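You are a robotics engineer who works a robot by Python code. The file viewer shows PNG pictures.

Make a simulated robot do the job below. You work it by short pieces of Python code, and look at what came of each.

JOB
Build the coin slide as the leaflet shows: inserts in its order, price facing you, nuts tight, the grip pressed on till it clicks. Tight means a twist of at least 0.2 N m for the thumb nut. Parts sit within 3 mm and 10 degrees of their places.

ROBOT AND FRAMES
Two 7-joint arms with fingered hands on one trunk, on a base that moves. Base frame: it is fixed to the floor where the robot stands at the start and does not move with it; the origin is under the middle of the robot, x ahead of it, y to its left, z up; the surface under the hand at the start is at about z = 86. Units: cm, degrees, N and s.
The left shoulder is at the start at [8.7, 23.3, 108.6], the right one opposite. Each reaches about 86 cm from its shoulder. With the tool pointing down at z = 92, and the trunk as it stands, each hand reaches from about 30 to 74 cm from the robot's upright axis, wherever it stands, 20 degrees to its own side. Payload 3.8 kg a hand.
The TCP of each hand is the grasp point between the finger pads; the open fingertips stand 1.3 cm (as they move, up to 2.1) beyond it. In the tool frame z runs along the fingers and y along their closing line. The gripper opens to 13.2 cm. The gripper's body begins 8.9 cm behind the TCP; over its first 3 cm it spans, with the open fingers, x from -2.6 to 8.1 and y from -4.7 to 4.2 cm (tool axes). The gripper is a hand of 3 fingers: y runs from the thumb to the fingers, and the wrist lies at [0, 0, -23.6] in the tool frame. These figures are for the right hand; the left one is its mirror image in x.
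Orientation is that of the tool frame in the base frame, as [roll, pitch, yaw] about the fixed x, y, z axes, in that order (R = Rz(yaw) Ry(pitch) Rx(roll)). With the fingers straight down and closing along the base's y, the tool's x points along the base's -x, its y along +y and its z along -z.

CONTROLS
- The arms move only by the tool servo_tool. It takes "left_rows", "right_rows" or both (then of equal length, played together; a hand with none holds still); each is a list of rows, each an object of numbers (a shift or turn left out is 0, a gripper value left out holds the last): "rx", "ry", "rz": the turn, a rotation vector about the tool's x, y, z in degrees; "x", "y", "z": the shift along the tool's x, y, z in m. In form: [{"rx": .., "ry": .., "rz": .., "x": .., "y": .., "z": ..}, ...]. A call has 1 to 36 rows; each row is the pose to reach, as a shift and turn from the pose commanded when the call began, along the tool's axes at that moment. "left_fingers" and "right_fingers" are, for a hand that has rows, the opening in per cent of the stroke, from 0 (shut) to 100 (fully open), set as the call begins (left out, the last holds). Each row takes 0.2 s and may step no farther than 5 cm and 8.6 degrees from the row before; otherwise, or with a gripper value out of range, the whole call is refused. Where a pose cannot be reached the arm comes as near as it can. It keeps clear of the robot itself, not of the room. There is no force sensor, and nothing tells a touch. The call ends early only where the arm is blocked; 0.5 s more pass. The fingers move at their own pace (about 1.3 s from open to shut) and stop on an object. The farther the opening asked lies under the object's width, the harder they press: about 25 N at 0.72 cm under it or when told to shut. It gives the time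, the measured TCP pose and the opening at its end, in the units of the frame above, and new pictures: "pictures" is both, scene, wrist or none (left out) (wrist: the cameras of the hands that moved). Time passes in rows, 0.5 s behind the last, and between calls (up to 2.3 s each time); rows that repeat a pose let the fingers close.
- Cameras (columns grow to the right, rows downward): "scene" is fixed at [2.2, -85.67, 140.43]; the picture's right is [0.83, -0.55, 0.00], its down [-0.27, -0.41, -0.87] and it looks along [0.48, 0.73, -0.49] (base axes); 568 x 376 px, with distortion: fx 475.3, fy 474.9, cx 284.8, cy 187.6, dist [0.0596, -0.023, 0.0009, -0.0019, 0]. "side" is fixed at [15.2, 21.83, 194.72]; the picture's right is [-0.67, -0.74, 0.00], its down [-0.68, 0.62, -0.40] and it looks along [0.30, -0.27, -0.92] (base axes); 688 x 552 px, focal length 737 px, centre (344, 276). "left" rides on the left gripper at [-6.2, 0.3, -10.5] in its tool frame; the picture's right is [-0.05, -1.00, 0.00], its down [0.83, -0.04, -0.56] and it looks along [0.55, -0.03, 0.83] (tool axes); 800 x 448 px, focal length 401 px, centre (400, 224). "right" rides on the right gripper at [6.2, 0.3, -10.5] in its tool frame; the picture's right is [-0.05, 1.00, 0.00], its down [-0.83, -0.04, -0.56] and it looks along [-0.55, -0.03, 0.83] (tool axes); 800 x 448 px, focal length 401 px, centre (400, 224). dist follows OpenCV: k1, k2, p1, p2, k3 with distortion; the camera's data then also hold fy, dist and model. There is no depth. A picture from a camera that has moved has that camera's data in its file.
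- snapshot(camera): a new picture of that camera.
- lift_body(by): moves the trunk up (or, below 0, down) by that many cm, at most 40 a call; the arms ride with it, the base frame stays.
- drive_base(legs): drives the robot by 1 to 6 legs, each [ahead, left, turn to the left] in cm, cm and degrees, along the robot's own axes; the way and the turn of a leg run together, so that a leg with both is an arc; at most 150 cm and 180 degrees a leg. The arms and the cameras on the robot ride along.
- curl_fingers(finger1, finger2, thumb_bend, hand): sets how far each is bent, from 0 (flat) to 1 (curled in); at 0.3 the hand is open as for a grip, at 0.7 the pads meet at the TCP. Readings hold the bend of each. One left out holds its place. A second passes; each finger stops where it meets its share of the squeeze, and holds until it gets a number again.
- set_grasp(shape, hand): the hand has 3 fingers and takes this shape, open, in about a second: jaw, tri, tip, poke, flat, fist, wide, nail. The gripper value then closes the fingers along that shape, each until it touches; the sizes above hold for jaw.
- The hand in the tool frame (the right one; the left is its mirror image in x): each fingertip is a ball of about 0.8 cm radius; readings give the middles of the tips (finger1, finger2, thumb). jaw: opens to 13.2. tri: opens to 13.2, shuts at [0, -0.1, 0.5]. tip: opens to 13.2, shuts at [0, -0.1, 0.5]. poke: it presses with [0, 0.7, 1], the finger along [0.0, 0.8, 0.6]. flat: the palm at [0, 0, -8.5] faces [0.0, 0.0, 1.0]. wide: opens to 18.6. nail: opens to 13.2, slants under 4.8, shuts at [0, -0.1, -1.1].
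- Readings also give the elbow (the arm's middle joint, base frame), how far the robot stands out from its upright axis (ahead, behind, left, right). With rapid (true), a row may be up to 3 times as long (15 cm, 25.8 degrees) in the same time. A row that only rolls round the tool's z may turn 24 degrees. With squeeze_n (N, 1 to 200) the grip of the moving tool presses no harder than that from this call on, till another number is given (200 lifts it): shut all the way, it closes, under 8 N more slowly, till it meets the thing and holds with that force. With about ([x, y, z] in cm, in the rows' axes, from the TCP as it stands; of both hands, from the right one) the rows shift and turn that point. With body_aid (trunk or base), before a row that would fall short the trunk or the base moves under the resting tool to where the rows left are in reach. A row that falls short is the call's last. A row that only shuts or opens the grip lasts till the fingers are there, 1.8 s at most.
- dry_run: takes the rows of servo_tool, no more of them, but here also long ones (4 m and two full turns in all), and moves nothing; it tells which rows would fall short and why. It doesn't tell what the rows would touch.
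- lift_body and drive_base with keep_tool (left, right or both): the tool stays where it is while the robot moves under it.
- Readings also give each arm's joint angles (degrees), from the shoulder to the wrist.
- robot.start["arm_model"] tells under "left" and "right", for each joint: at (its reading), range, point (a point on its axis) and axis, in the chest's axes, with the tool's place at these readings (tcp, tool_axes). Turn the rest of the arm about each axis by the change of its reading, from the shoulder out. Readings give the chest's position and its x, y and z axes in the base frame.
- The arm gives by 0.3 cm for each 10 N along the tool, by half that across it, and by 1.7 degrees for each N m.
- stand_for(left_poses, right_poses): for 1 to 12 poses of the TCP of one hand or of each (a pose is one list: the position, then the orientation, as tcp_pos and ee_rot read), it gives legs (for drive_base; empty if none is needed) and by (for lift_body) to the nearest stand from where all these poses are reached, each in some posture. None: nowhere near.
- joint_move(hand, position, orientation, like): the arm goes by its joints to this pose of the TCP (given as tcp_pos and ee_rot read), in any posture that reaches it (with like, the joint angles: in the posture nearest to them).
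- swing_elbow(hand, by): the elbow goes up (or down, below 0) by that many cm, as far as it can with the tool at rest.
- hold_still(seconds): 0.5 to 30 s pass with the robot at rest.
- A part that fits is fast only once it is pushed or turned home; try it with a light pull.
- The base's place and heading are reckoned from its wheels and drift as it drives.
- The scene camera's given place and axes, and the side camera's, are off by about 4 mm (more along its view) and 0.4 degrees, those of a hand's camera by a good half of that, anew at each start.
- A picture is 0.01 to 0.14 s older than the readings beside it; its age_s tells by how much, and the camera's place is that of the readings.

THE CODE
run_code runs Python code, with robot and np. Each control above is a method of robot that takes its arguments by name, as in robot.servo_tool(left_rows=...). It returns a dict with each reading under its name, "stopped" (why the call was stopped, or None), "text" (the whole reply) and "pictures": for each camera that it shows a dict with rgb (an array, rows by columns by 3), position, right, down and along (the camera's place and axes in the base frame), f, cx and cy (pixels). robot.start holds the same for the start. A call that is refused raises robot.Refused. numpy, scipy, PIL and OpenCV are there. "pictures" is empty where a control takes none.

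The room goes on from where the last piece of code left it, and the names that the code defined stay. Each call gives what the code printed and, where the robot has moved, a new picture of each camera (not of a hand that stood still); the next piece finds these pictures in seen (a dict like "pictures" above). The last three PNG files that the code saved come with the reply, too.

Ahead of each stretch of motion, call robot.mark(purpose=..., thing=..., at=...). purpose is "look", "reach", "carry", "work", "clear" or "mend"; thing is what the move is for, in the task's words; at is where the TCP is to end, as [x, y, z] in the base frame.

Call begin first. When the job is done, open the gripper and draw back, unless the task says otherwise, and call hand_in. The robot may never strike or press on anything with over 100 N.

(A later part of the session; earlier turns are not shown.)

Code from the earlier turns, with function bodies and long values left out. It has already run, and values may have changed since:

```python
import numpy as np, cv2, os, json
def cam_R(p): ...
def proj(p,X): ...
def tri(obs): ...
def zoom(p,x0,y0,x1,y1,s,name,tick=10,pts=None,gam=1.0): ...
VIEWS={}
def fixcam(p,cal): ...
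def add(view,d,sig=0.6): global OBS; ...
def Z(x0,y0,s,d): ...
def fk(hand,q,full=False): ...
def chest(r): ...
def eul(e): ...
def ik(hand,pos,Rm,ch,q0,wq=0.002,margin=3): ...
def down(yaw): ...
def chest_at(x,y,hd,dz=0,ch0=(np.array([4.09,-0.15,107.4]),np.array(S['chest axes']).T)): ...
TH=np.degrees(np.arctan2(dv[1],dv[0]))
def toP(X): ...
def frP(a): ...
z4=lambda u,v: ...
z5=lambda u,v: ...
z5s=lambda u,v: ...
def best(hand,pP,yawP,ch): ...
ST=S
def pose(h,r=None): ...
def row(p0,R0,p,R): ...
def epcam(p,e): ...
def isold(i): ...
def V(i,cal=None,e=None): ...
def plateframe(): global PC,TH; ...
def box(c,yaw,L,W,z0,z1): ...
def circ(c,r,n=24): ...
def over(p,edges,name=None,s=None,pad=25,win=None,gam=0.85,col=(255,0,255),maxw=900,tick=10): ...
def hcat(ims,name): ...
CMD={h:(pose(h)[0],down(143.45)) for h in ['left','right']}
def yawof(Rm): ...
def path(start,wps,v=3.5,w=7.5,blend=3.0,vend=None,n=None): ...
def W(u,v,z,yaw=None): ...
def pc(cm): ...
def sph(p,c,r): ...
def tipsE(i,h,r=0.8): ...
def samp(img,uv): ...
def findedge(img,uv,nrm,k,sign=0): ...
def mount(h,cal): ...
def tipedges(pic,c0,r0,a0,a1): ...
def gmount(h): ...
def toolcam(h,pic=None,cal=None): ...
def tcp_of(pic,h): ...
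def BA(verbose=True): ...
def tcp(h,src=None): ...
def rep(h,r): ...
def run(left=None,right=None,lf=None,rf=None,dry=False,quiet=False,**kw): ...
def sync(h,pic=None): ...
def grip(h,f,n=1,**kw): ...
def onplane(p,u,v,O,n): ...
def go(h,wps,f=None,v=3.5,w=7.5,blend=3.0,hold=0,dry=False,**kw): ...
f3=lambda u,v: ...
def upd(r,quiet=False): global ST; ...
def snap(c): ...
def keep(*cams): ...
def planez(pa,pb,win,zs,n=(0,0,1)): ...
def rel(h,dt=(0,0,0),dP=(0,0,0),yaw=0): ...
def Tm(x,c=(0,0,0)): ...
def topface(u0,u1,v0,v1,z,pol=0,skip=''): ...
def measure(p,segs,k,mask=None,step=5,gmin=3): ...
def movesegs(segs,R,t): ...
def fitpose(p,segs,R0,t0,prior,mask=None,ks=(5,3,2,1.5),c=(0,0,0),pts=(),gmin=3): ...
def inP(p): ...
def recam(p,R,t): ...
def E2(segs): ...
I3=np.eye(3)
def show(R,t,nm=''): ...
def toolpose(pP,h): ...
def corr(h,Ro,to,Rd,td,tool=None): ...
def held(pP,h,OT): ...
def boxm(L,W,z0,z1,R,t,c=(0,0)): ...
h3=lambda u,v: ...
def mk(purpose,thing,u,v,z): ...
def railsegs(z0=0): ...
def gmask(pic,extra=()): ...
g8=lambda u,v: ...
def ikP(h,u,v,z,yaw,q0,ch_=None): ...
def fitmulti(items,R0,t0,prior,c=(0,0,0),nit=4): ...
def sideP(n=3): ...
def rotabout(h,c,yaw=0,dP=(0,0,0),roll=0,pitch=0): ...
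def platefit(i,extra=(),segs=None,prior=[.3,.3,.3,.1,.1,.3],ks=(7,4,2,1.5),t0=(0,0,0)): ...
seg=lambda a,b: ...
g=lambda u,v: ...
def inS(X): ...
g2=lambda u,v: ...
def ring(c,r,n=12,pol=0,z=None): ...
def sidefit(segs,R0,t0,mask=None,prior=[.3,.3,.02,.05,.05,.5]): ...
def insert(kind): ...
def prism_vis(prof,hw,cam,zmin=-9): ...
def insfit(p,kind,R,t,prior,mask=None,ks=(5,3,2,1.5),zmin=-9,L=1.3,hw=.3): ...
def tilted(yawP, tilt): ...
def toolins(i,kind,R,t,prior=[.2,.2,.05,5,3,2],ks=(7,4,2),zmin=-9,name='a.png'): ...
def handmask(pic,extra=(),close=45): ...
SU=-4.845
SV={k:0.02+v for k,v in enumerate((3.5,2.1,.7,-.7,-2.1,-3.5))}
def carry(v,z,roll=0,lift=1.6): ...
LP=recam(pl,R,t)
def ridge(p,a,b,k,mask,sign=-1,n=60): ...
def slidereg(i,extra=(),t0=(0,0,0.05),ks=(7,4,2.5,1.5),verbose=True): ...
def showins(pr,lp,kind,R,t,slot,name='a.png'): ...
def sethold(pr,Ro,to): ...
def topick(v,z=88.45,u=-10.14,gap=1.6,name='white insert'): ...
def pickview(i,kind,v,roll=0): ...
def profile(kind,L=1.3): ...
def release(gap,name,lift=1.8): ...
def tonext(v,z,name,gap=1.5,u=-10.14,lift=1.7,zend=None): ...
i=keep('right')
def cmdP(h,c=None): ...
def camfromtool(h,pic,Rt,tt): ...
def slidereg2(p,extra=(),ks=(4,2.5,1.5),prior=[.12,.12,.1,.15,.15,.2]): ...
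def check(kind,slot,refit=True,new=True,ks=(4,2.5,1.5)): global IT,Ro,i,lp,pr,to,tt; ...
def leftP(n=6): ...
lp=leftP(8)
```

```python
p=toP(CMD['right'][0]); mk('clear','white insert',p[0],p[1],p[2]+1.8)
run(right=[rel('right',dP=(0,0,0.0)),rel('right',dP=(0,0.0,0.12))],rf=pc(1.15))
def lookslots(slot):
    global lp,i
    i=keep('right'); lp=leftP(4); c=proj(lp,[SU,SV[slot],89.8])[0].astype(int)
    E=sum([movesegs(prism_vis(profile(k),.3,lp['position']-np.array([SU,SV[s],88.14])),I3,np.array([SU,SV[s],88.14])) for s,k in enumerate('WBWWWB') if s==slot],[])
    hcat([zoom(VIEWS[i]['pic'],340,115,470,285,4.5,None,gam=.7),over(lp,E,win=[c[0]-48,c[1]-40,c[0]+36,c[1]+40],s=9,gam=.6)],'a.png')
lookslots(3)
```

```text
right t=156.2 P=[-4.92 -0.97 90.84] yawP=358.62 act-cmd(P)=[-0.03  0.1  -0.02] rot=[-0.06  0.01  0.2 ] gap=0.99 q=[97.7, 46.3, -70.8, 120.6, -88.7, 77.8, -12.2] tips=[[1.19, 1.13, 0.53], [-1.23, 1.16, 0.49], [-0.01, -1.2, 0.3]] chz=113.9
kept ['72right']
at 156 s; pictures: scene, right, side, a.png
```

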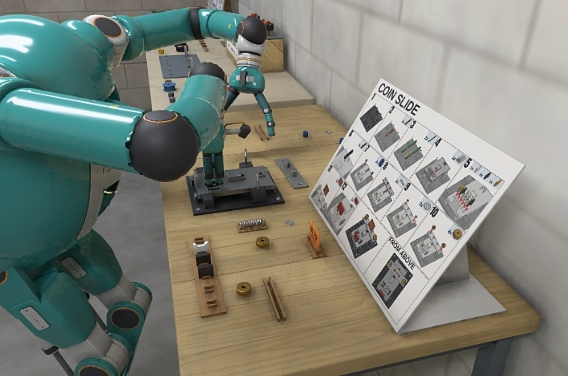

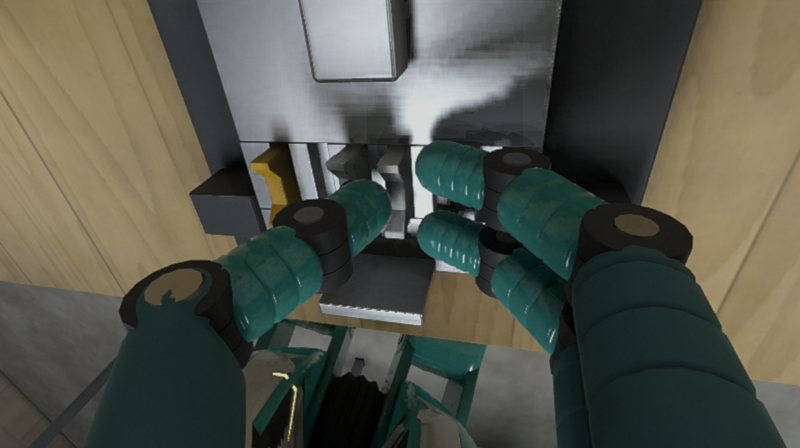

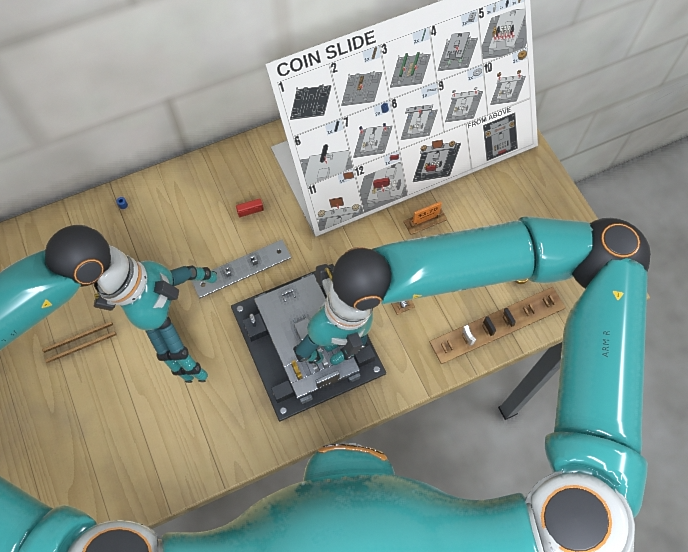

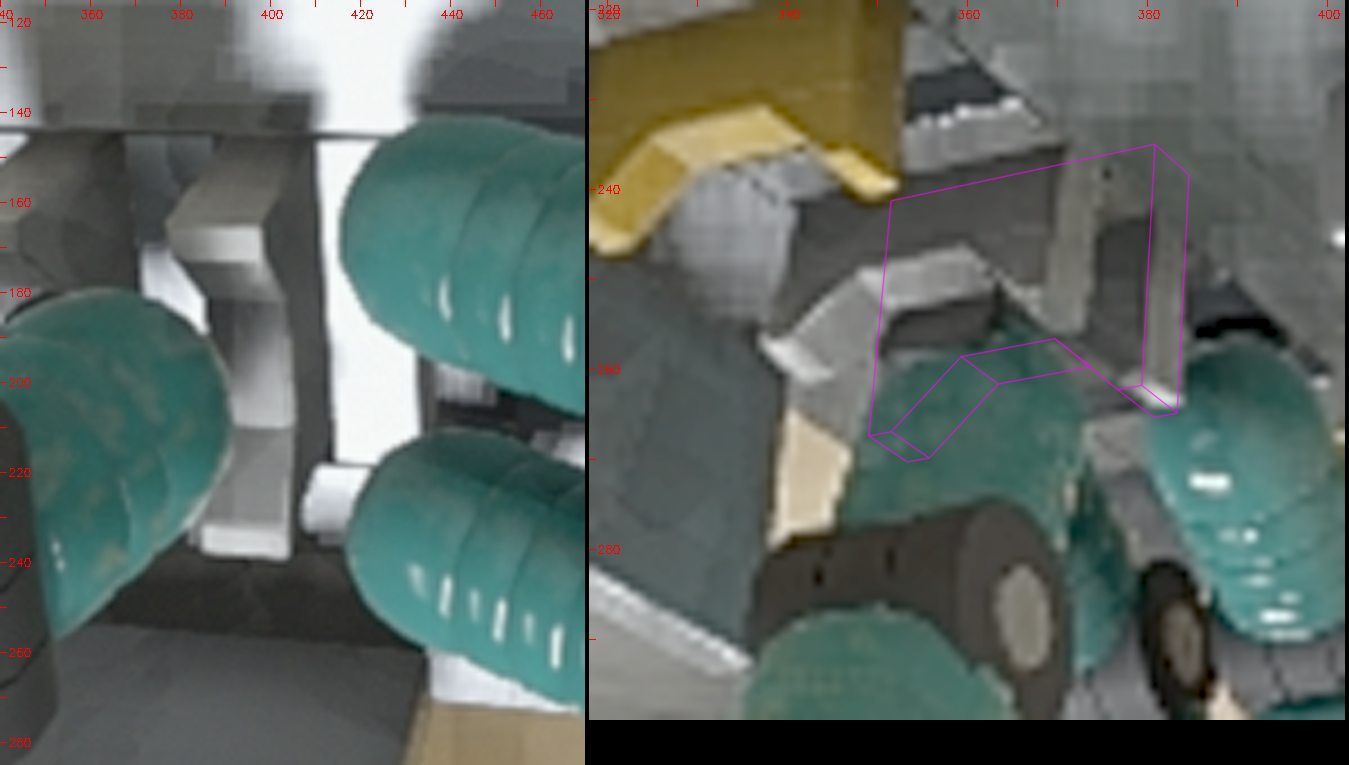

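```python
i=tonext(-22.6,90.5,'white insert',u=-10.2,lift=1.3,zend=88.6)
IT=pickview(i,'W',-22.66)
lp=leftP(); zoom(lp,300,200,420,300,7,'b.png',gam=.6)
```

```text
right t=157.1 gap=1.24 q=[98.5, 46.7, -70.0, 120.7, -87.4, 78.3, -12.2] tips=[[1.2, 1.32, 0.54], [-1.29, 1.31, 0.48], [-0.1, -1.59, 0.4]] chz=113.9
right t=159.6 P=[-10.1  -22.58  90.4 ] yawP=359.92 act-cmd(P)=[ 0.1   0.02 -0.1 ] rot=[ 0.06 -0.18  0.08] gap=1.55 q=[91.0, 79.8, -70.8, 131.8, -87.9, 82.7, -35.1] tips=[[1.18, 1.49, 0.56], [-1.2, 1.54, 0.55], [-0.1, -1.59, 0.4]] chz=113.75
kept ['73right']
fit [ 0.08  0.03 -0.   -0.3   0.02 -0.19] sd [0.01 0.01 0.   0.96 0.29 0.42] n 47 med 0.50 
in tool t [0.07 0.06 3.88] rpy [179.64   0.16   0.11]
a.png win [320, 120, 490, 280] s 4
at 160 s; pictures: scene, right, side, a.png, b.png
```

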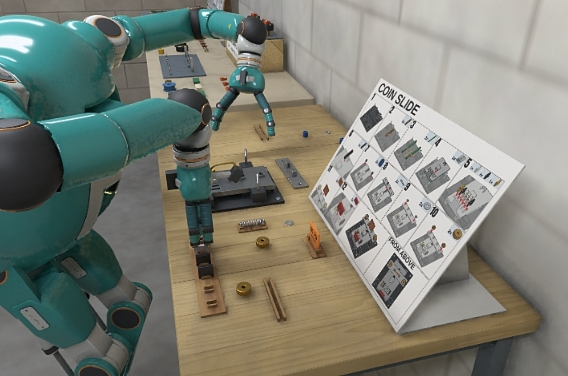

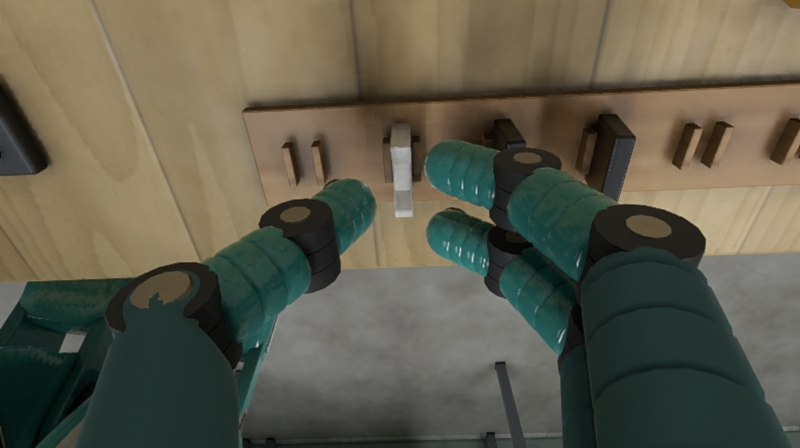

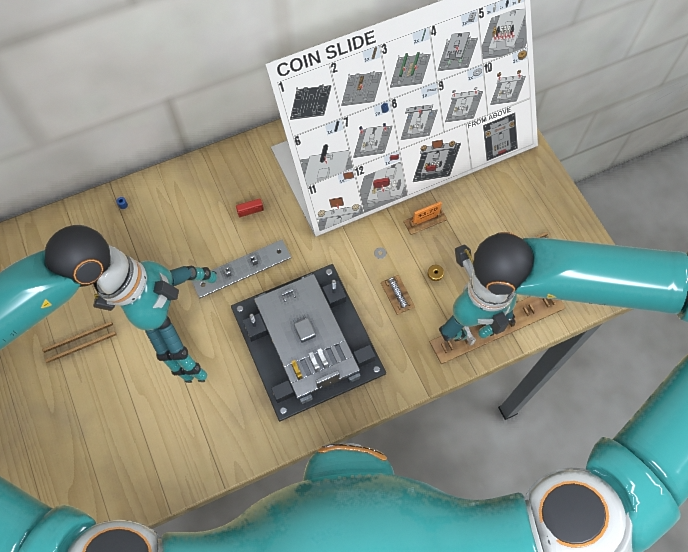

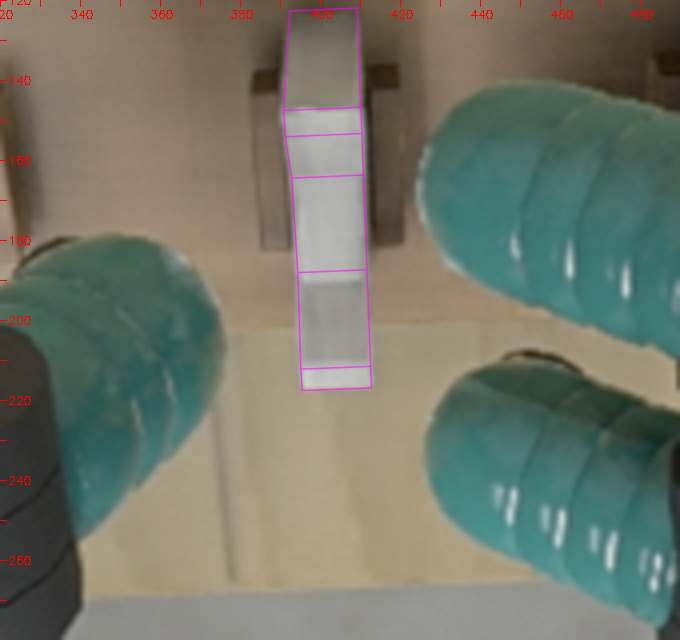

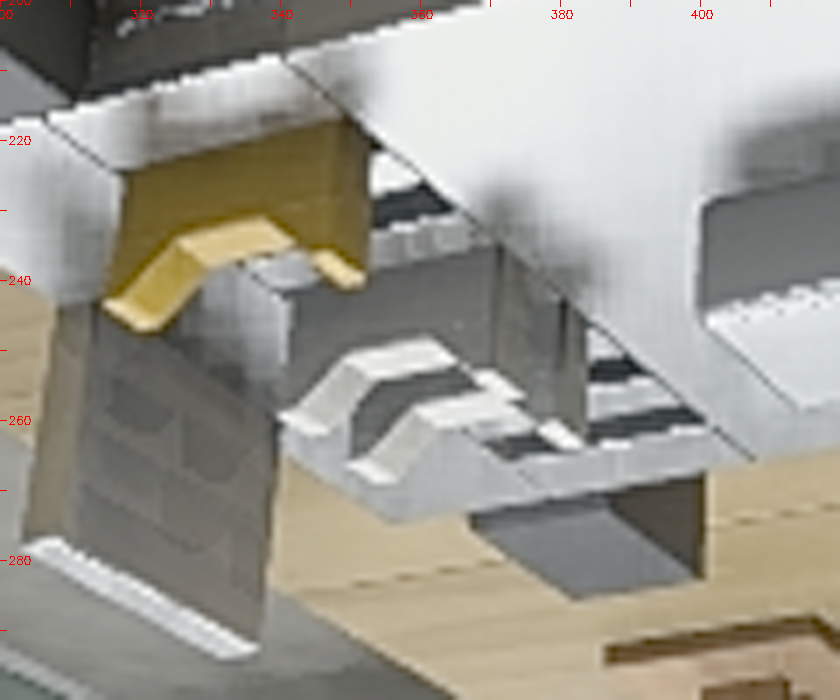

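```python
tgt=rel('right',dt=(0.02,0.05,1.88))
run(right=path(CMD['right'],[tgt],v=1.0))
i=keep('right'); IT=toolins(i,'W',eul([180,0,0]),np.array([0,0,2.13]),prior=[.2,.2,.05,2,1,1])
if abs(IT[1][0])<0.09 and abs(IT[1][1])<0.15:
    grip('right',0,n=1,squeeze_n=8,pictures='none')
    i=keep('right'); IT=toolins(i,'W',*IT,prior=[.1,.1,.05,2,1,1],name='b.png',ks=(3,2))
```

```text
right t=160.5 P=[-10.19 -22.78  88.68] yawP=359.94 act-cmd(P)=[-0.01 -0.13  0.06] rot=[ 0.01 -0.18  0.06] gap=1.55 q=[88.8, 79.1, -71.8, 131.6, -90.7, 81.3, -34.9] tips=[[1.18, 1.49, 0.56], [-1.2, 1.54, 0.55], [-0.1, -1.59, 0.4]] chz=113.75
kept ['74right']
fit [ 0.09  0.08 -0.01 -0.18 -0.09  0.24] sd [0.03 0.01 0.04 0.66 0.53 0.46] n 60 med 0.49 
in tool t [ 0.09 -0.07  2.14] rpy [179.82   0.09  -0.24]
a.png win [330, 120, 480, 290] s 4
at 161 s; pictures: scene, right, side, a.png
```

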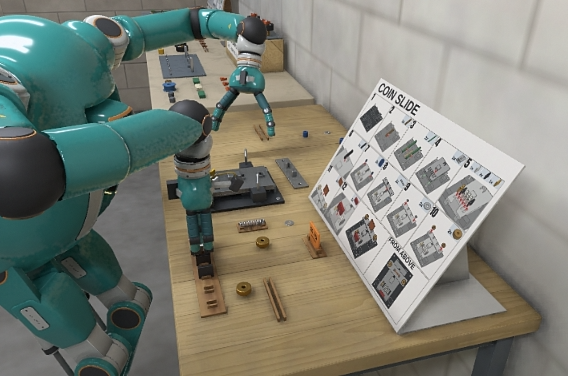

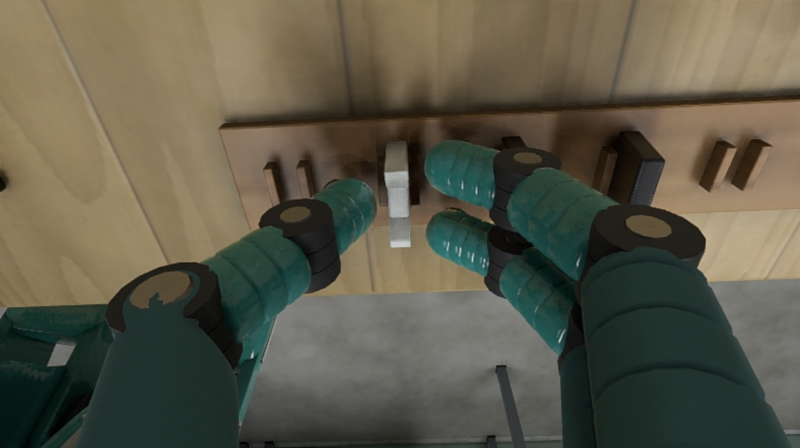

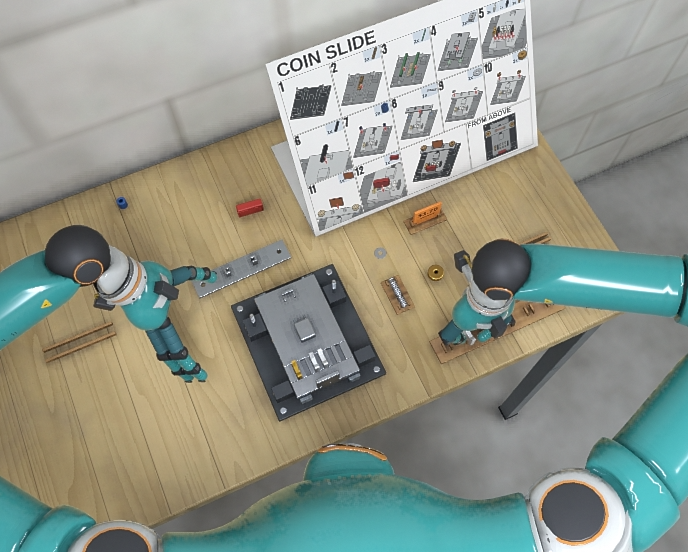

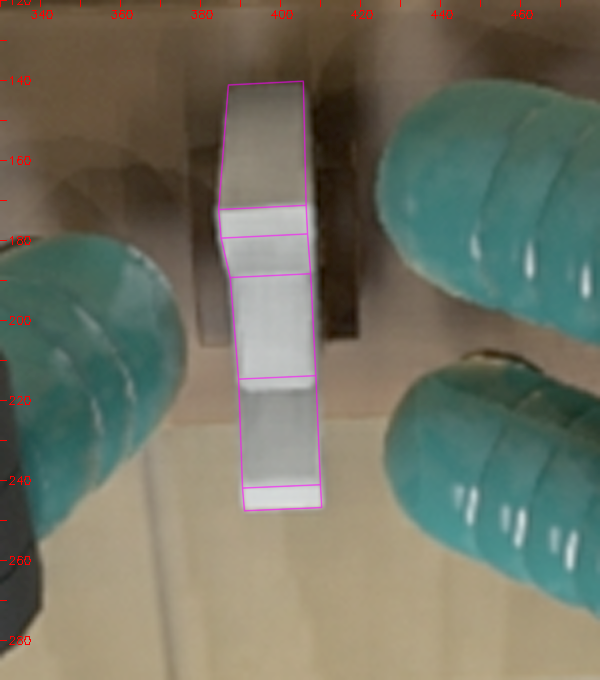

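```python
q=rel('right',dt=(0.08,-0.08,0))
run(right=[q]*4,rf=0,squeeze_n=8,pictures='none')
i=keep('right'); IT=toolins(i,'W',eul([180,0,0]),np.array([0,0.06,2.15]),prior=[.1,.1,.05,2,1,1],name='b.png',ks=(4,2))
def carry(v,z,roll=0,lift=1.6,u=SU,yaw=0):
    p=toP(CMD['right'][0]); Rm=eul([0,0,TH])@eul([roll,0,yaw])@down(0)
    x=path(CMD['right'],[(frP(p+[0,0,lift]),None)],v=0.8)[:-1]
    st=x[-1]
    x+=path(st,[(frP([p[0],p[1],94.5]),None),(frP([u,min(v-3,p[1]+14),94.7]),Rm),(frP([u,v,94.3]),None),(frP([u,v,z]),None)],v=3.5,blend=2)
    return run(right=x)
if ST['right_opening']<0.6 if 'right_opening' in ST else True:
    mk('carry','white insert',SU,SV[4]-0.4,90.8)
    carry(SV[4]-0.38,91.45,roll=13,u=-4.78-IT[1][0]*0.5)
    check('W',4,ks=(7,4,2.5,1.5))
```

```text
right t=161.8 gap=0.43 q=[88.9, 78.8, -71.8, 131.4, -90.8, 81.3, -34.9] tips=[[1.25, 0.98, 0.44], [-1.22, 0.98, 0.49], [-0.1, -0.85, 0.37]] chz=113.75
kept ['75right']
fit [-0.09  0.   -0.01 -0.4   0.16  1.65] sd [0.02 0.01 0.04 0.79 0.46 0.52] n 38 med 0.38 
in tool t [-0.09  0.07  2.16] rpy [179.6   -0.17  -1.65]
b.png win [330, 120, 480, 290] s 4
right t=165.1 P=[-4.59 -2.32 91.54] yawP=359.98 act-cmd(P)=[0.14 0.14 0.09] rot=[-0.09  0.06  0.  ] gap=0.37 q=[98.4, 49.2, -70.9, 121.1, -86.9, 77.3, -15.5] tips=[[1.25, 0.98, 0.44], [-1.22, 0.98, 0.49], [-0.1, -0.85, 0.37]] chz=113.99
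kept ['76right']
fit [ 0.01  0.   -0.02 -0.35 -0.01 -1.09] sd [0.02 0.01 0.04 0.43 0.44 0.39] n 39 med 0.36 
in tool t [-0.09  0.07  2.17] rpy [179.24  -0.15  -0.56]
reg [-0.01 -0.03 -0.04  0.03  0.01  0.06] n 185 med 0.26
tool t [-4.77 -2.45 91.35] rpy [-167.03   -0.81   -0.06]
part t [-4.83 -2.03 89.21] rpy [12.21 -0.78  0.52]
tool-cmd [-0.04  0.01 -0.1 ]
at 165 s; pictures: scene, right, side, b.png, a.png
```

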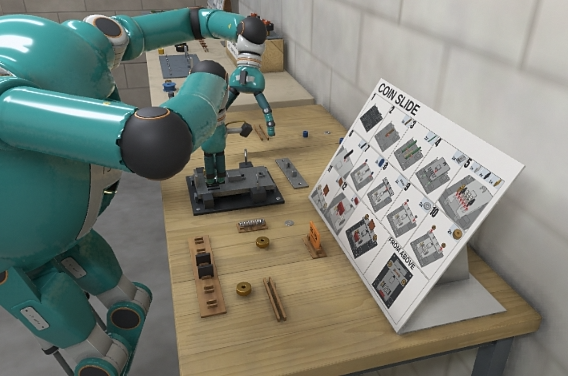

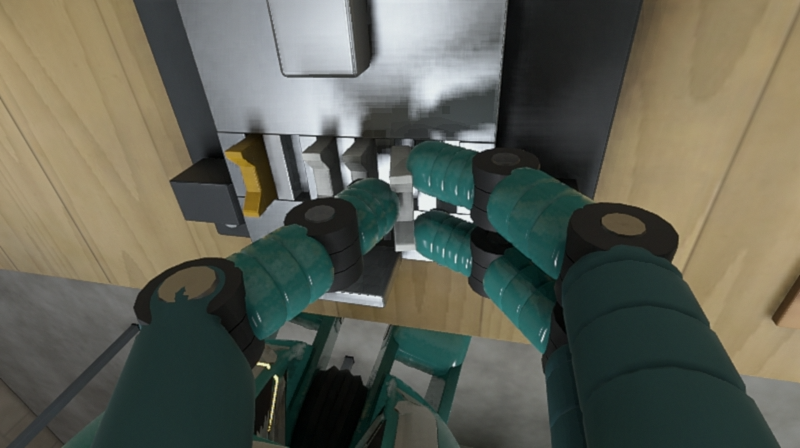

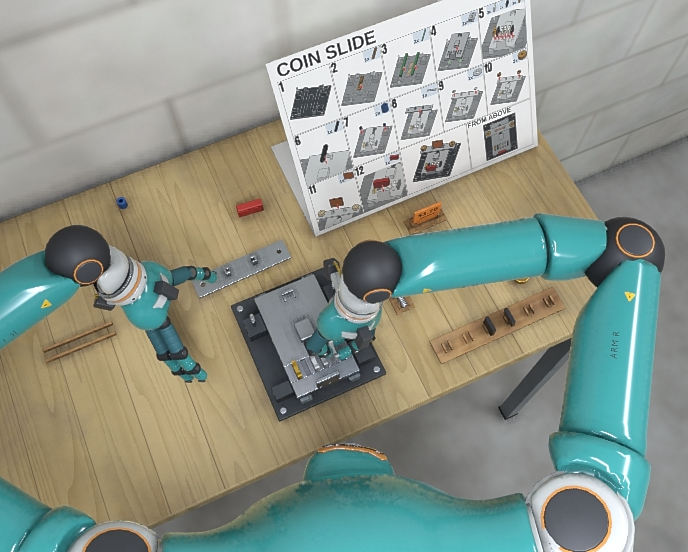

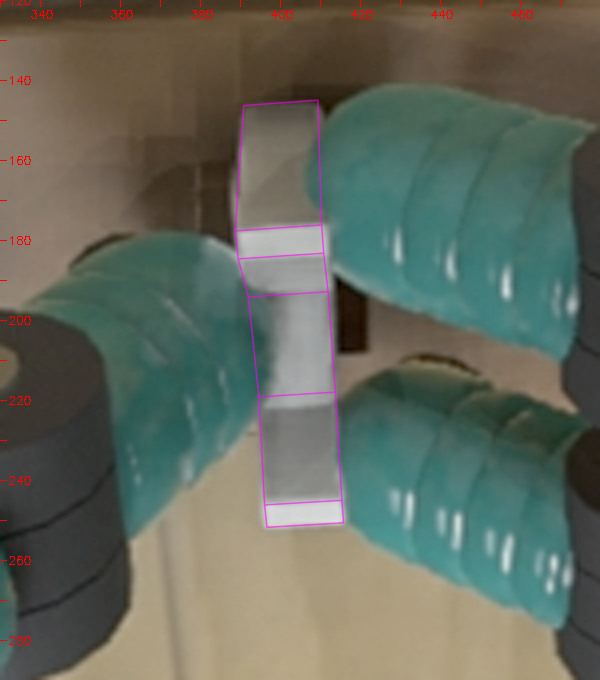

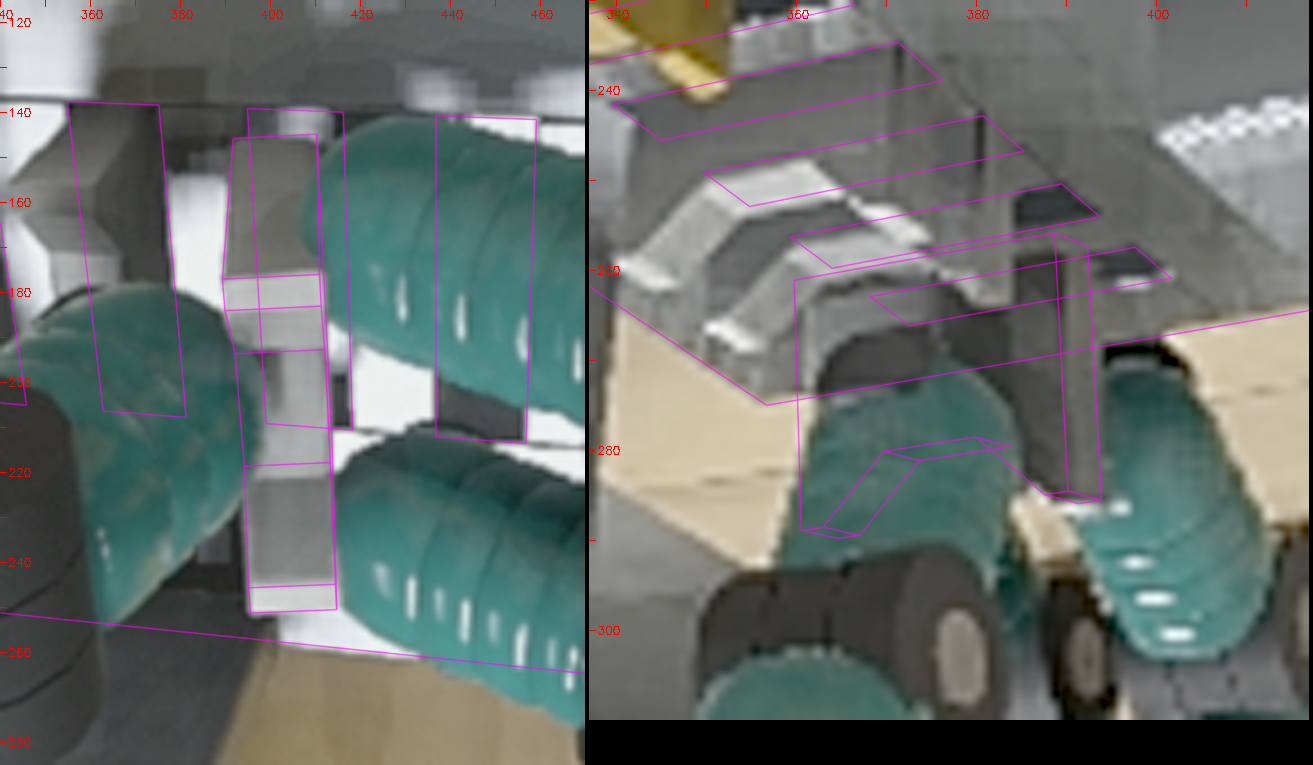

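```python
run(right=[rel('right',dP=(-0.08,-0.07,-0.33))])
check('W',4,refit=False)
```

```text
right t=165.8 P=[-4.61 -2.48 91.13] yawP=359.96 act-cmd(P)=[0.2  0.05 0.01] rot=[-0.04  0.12  0.02] gap=0.37 q=[98.0, 49.0, -71.2, 121.1, -87.5, 77.0, -15.5] tips=[[1.25, 0.98, 0.44], [-1.22, 0.98, 0.49], [-0.1, -0.85, 0.37]] chz=113.99
kept ['77right']
reg [-0.1  -0.11  0.08 -0.01  0.02  0.02] n 153 med 0.26
tool t [-4.76 -2.44 90.89] rpy [-166.99   -0.82   -0.02]
part t [-4.82 -2.02 88.76] rpy [12.25 -0.8   0.55]
tool-cmd [ 0.05  0.09 -0.23]
at 166 s; pictures: scene, right, side, a.png
```

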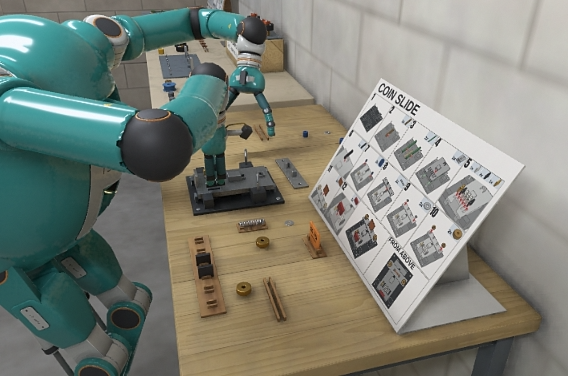

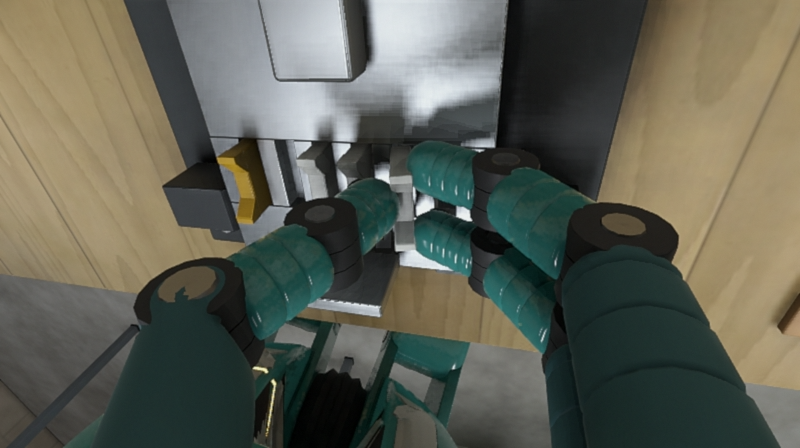

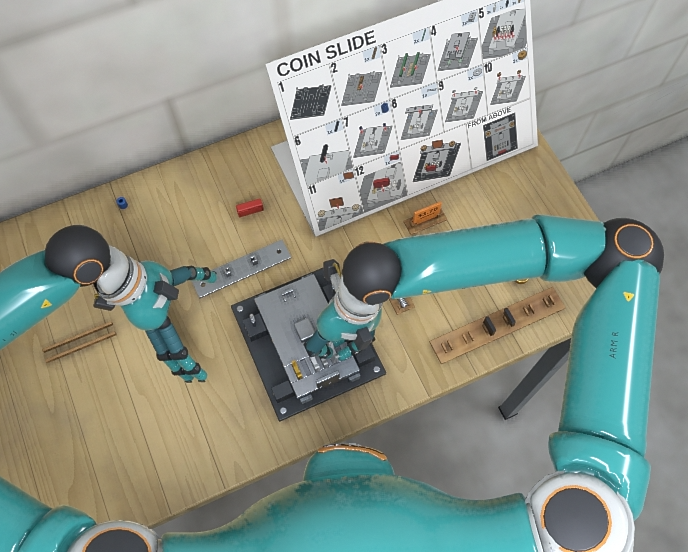

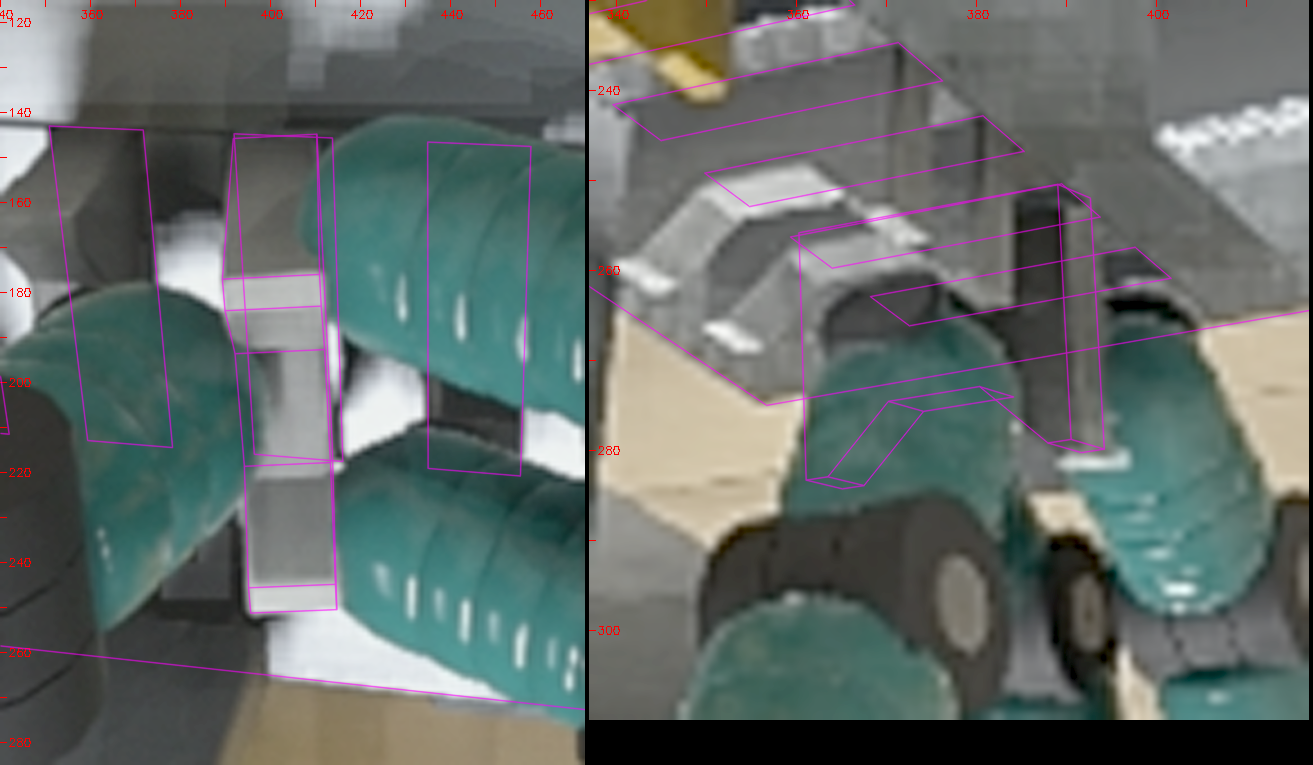

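```python
run(right=[rel('right',dP=(-0.11,-0.06,0.03)),rel('right',dP=(-0.11,-0.06,-0.02)),rel('right',dP=(-0.11,-0.05,-0.18)),rel('right',dP=(-0.11,-0.03,-0.33))])
check('W',4,refit=True)
```

```text
right t=167.1 P=[-4.94 -2.52 90.85] yawP=359.91 act-cmd(P)=[-0.01  0.04  0.06] rot=[-0.    0.04  0.08] gap=0.36 q=[97.5, 49.2, -71.4, 121.5, -88.0, 76.8, -15.5] tips=[[1.22, 0.92, 0.51], [-1.22, 0.98, 0.49], [0.01, -1.05, 0.36]] chz=113.99
kept ['78right']
fit [ 0.02  0.03  0.01 -0.14 -1.08 -0.76] sd [0.02 0.01 0.03 0.46 0.51 0.58] n 32 med 0.32 
in tool t [-0.03  0.05  2.17] rpy [179.11   0.94   0.19]
reg [-0.06 -0.06  0.09 -0.02  0.1   0.07] n 171 med 0.25
tool t [-4.92 -2.52 90.55] rpy [-166.98   -0.9    -0.07]
part t [-4.92 -2.08 88.43] rpy [12.14 -1.77 -0.47]
tool-cmd [ 0.    0.04 -0.24]
at 167 s; pictures: scene, right, side, a.png
```

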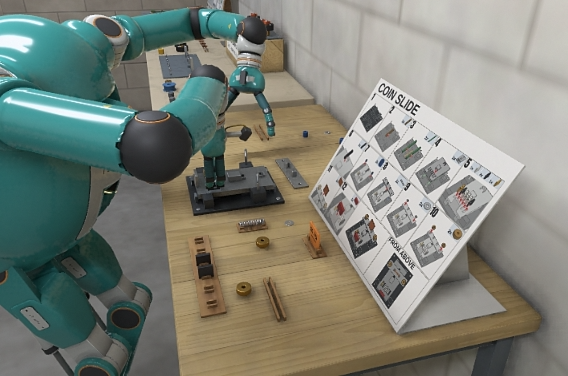

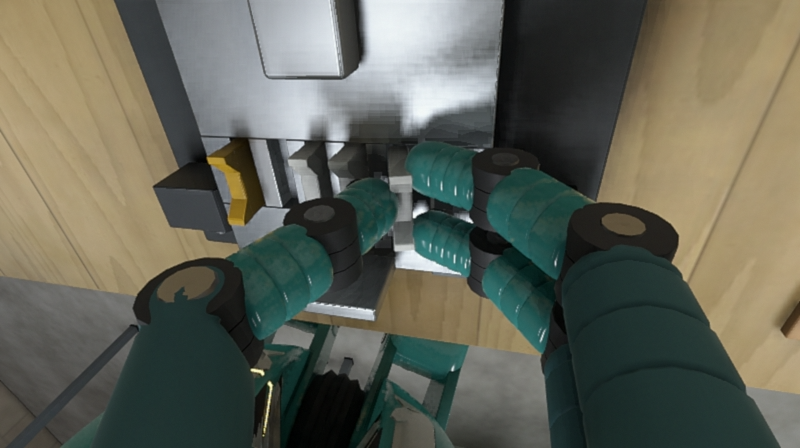

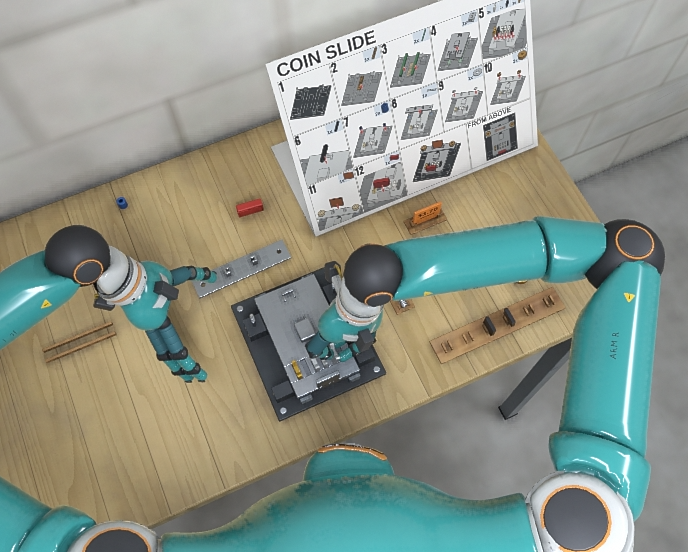

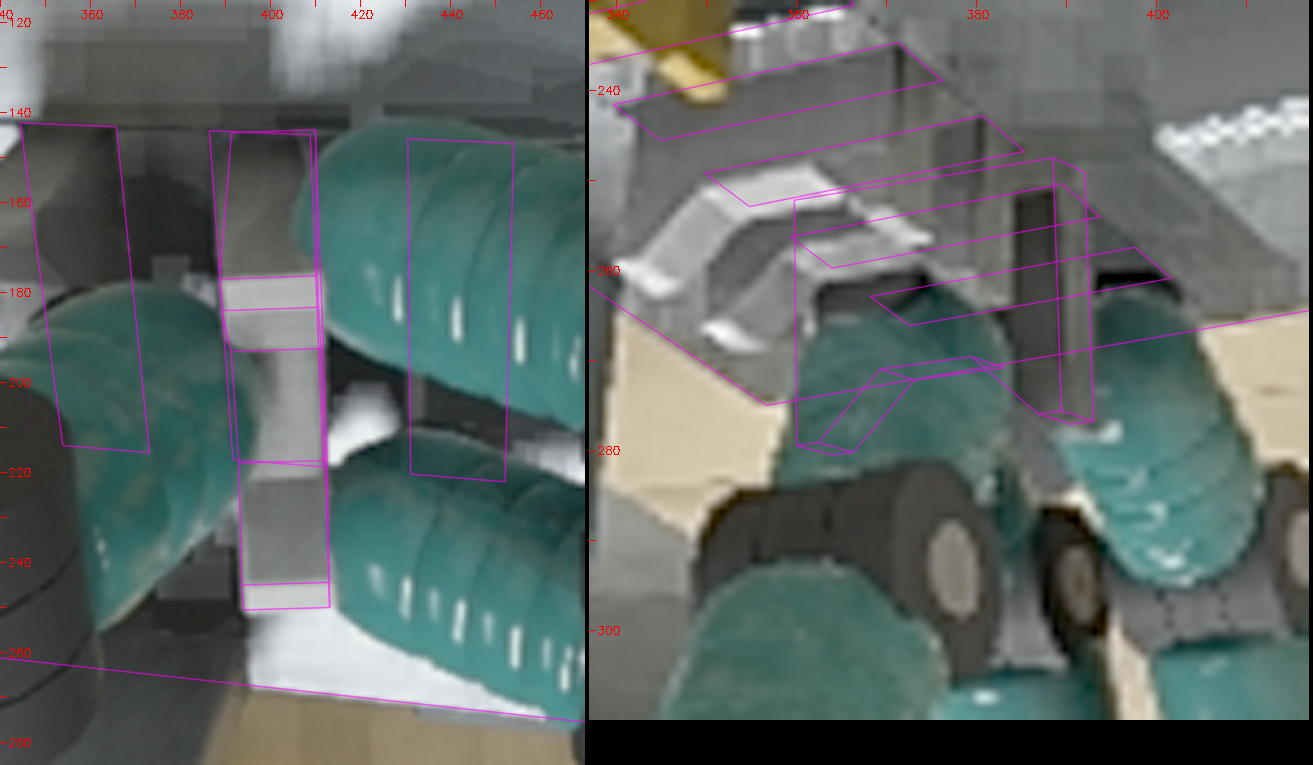

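```python
p=toP(CMD['right'][0]); mk('clear','white insert',p[0],p[1],p[2]+1.5)
run(right=[rel('right',dP=(0.02,0.02,0.0)),rel('right',dP=(0.03,0.04,0.10))],rf=pc(1.15))
lookslots(4)
```

```text
right t=168.3 P=[-4.92 -2.54 90.85] yawP=359.89 act-cmd(P)=[-0.02 -0.02 -0.04] rot=[-0.07  0.02  0.11] gap=1.14 q=[97.5, 49.1, -71.4, 121.4, -88.0, 76.9, -15.5] tips=[[1.17, 1.23, 0.48], [-1.23, 1.19, 0.47], [0.02, -1.21, 0.32]] chz=113.99
kept ['79right']
at 168 s; pictures: scene, right, side, a.png
```

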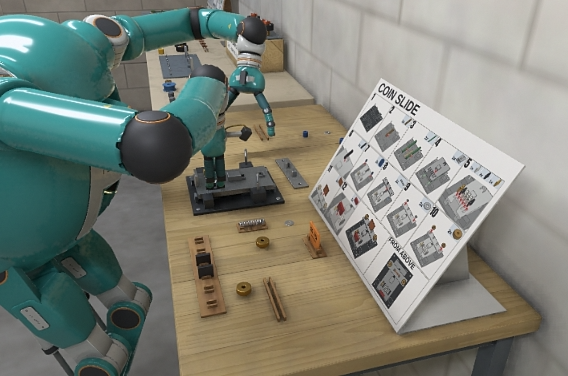

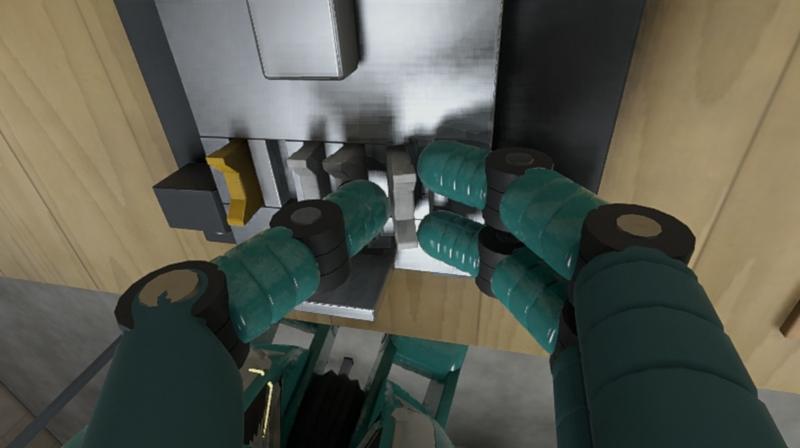

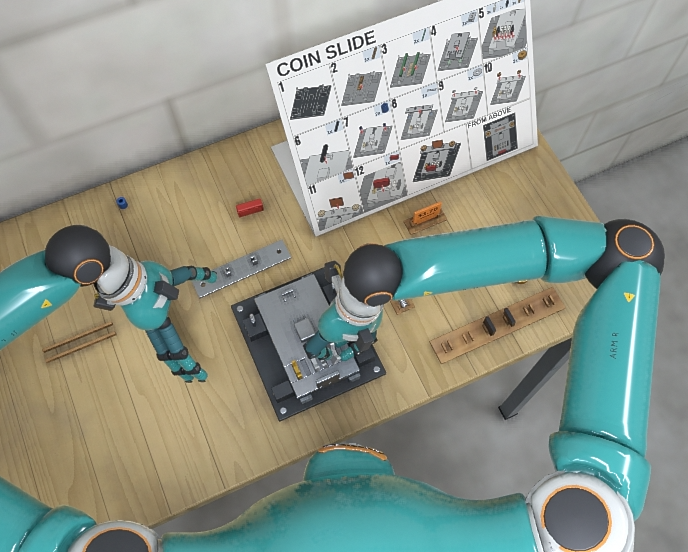

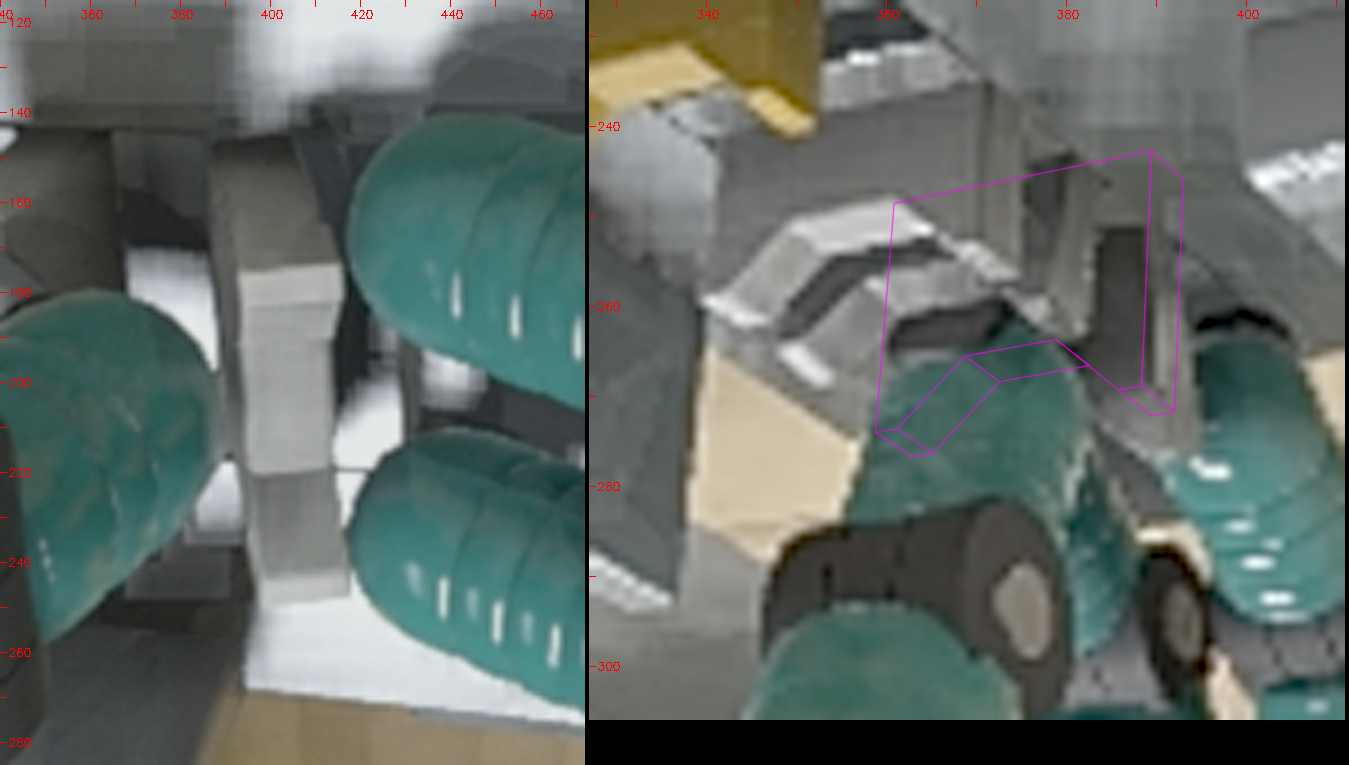

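```python
p=toP(CMD['right'][0]); mk('work','white insert',p[0],p[1]+.55,p[2]+.25)
run(right=[rel('right',dP=(0.0,0.12,0.18)),rel('right',dP=(0.0,0.35,0.25)),rel('right',dP=(0.0,0.55,0.27))])
lookslots(4)
```

```text
right t=169.3 P=[-4.83 -1.98 91.13] yawP=359.99 act-cmd(P)=[ 0.06 -0.01 -0.03] rot=[-0.01  0.06  0.  ] gap=1.19 q=[98.2, 48.2, -71.2, 121.1, -87.6, 77.2, -14.7] tips=[[1.17, 1.23, 0.48], [-1.2, 1.31, 0.49], [0.02, -1.5, 0.5]] chz=113.99
kept ['80right']
at 169 s; pictures: scene, right, side, a.png
```

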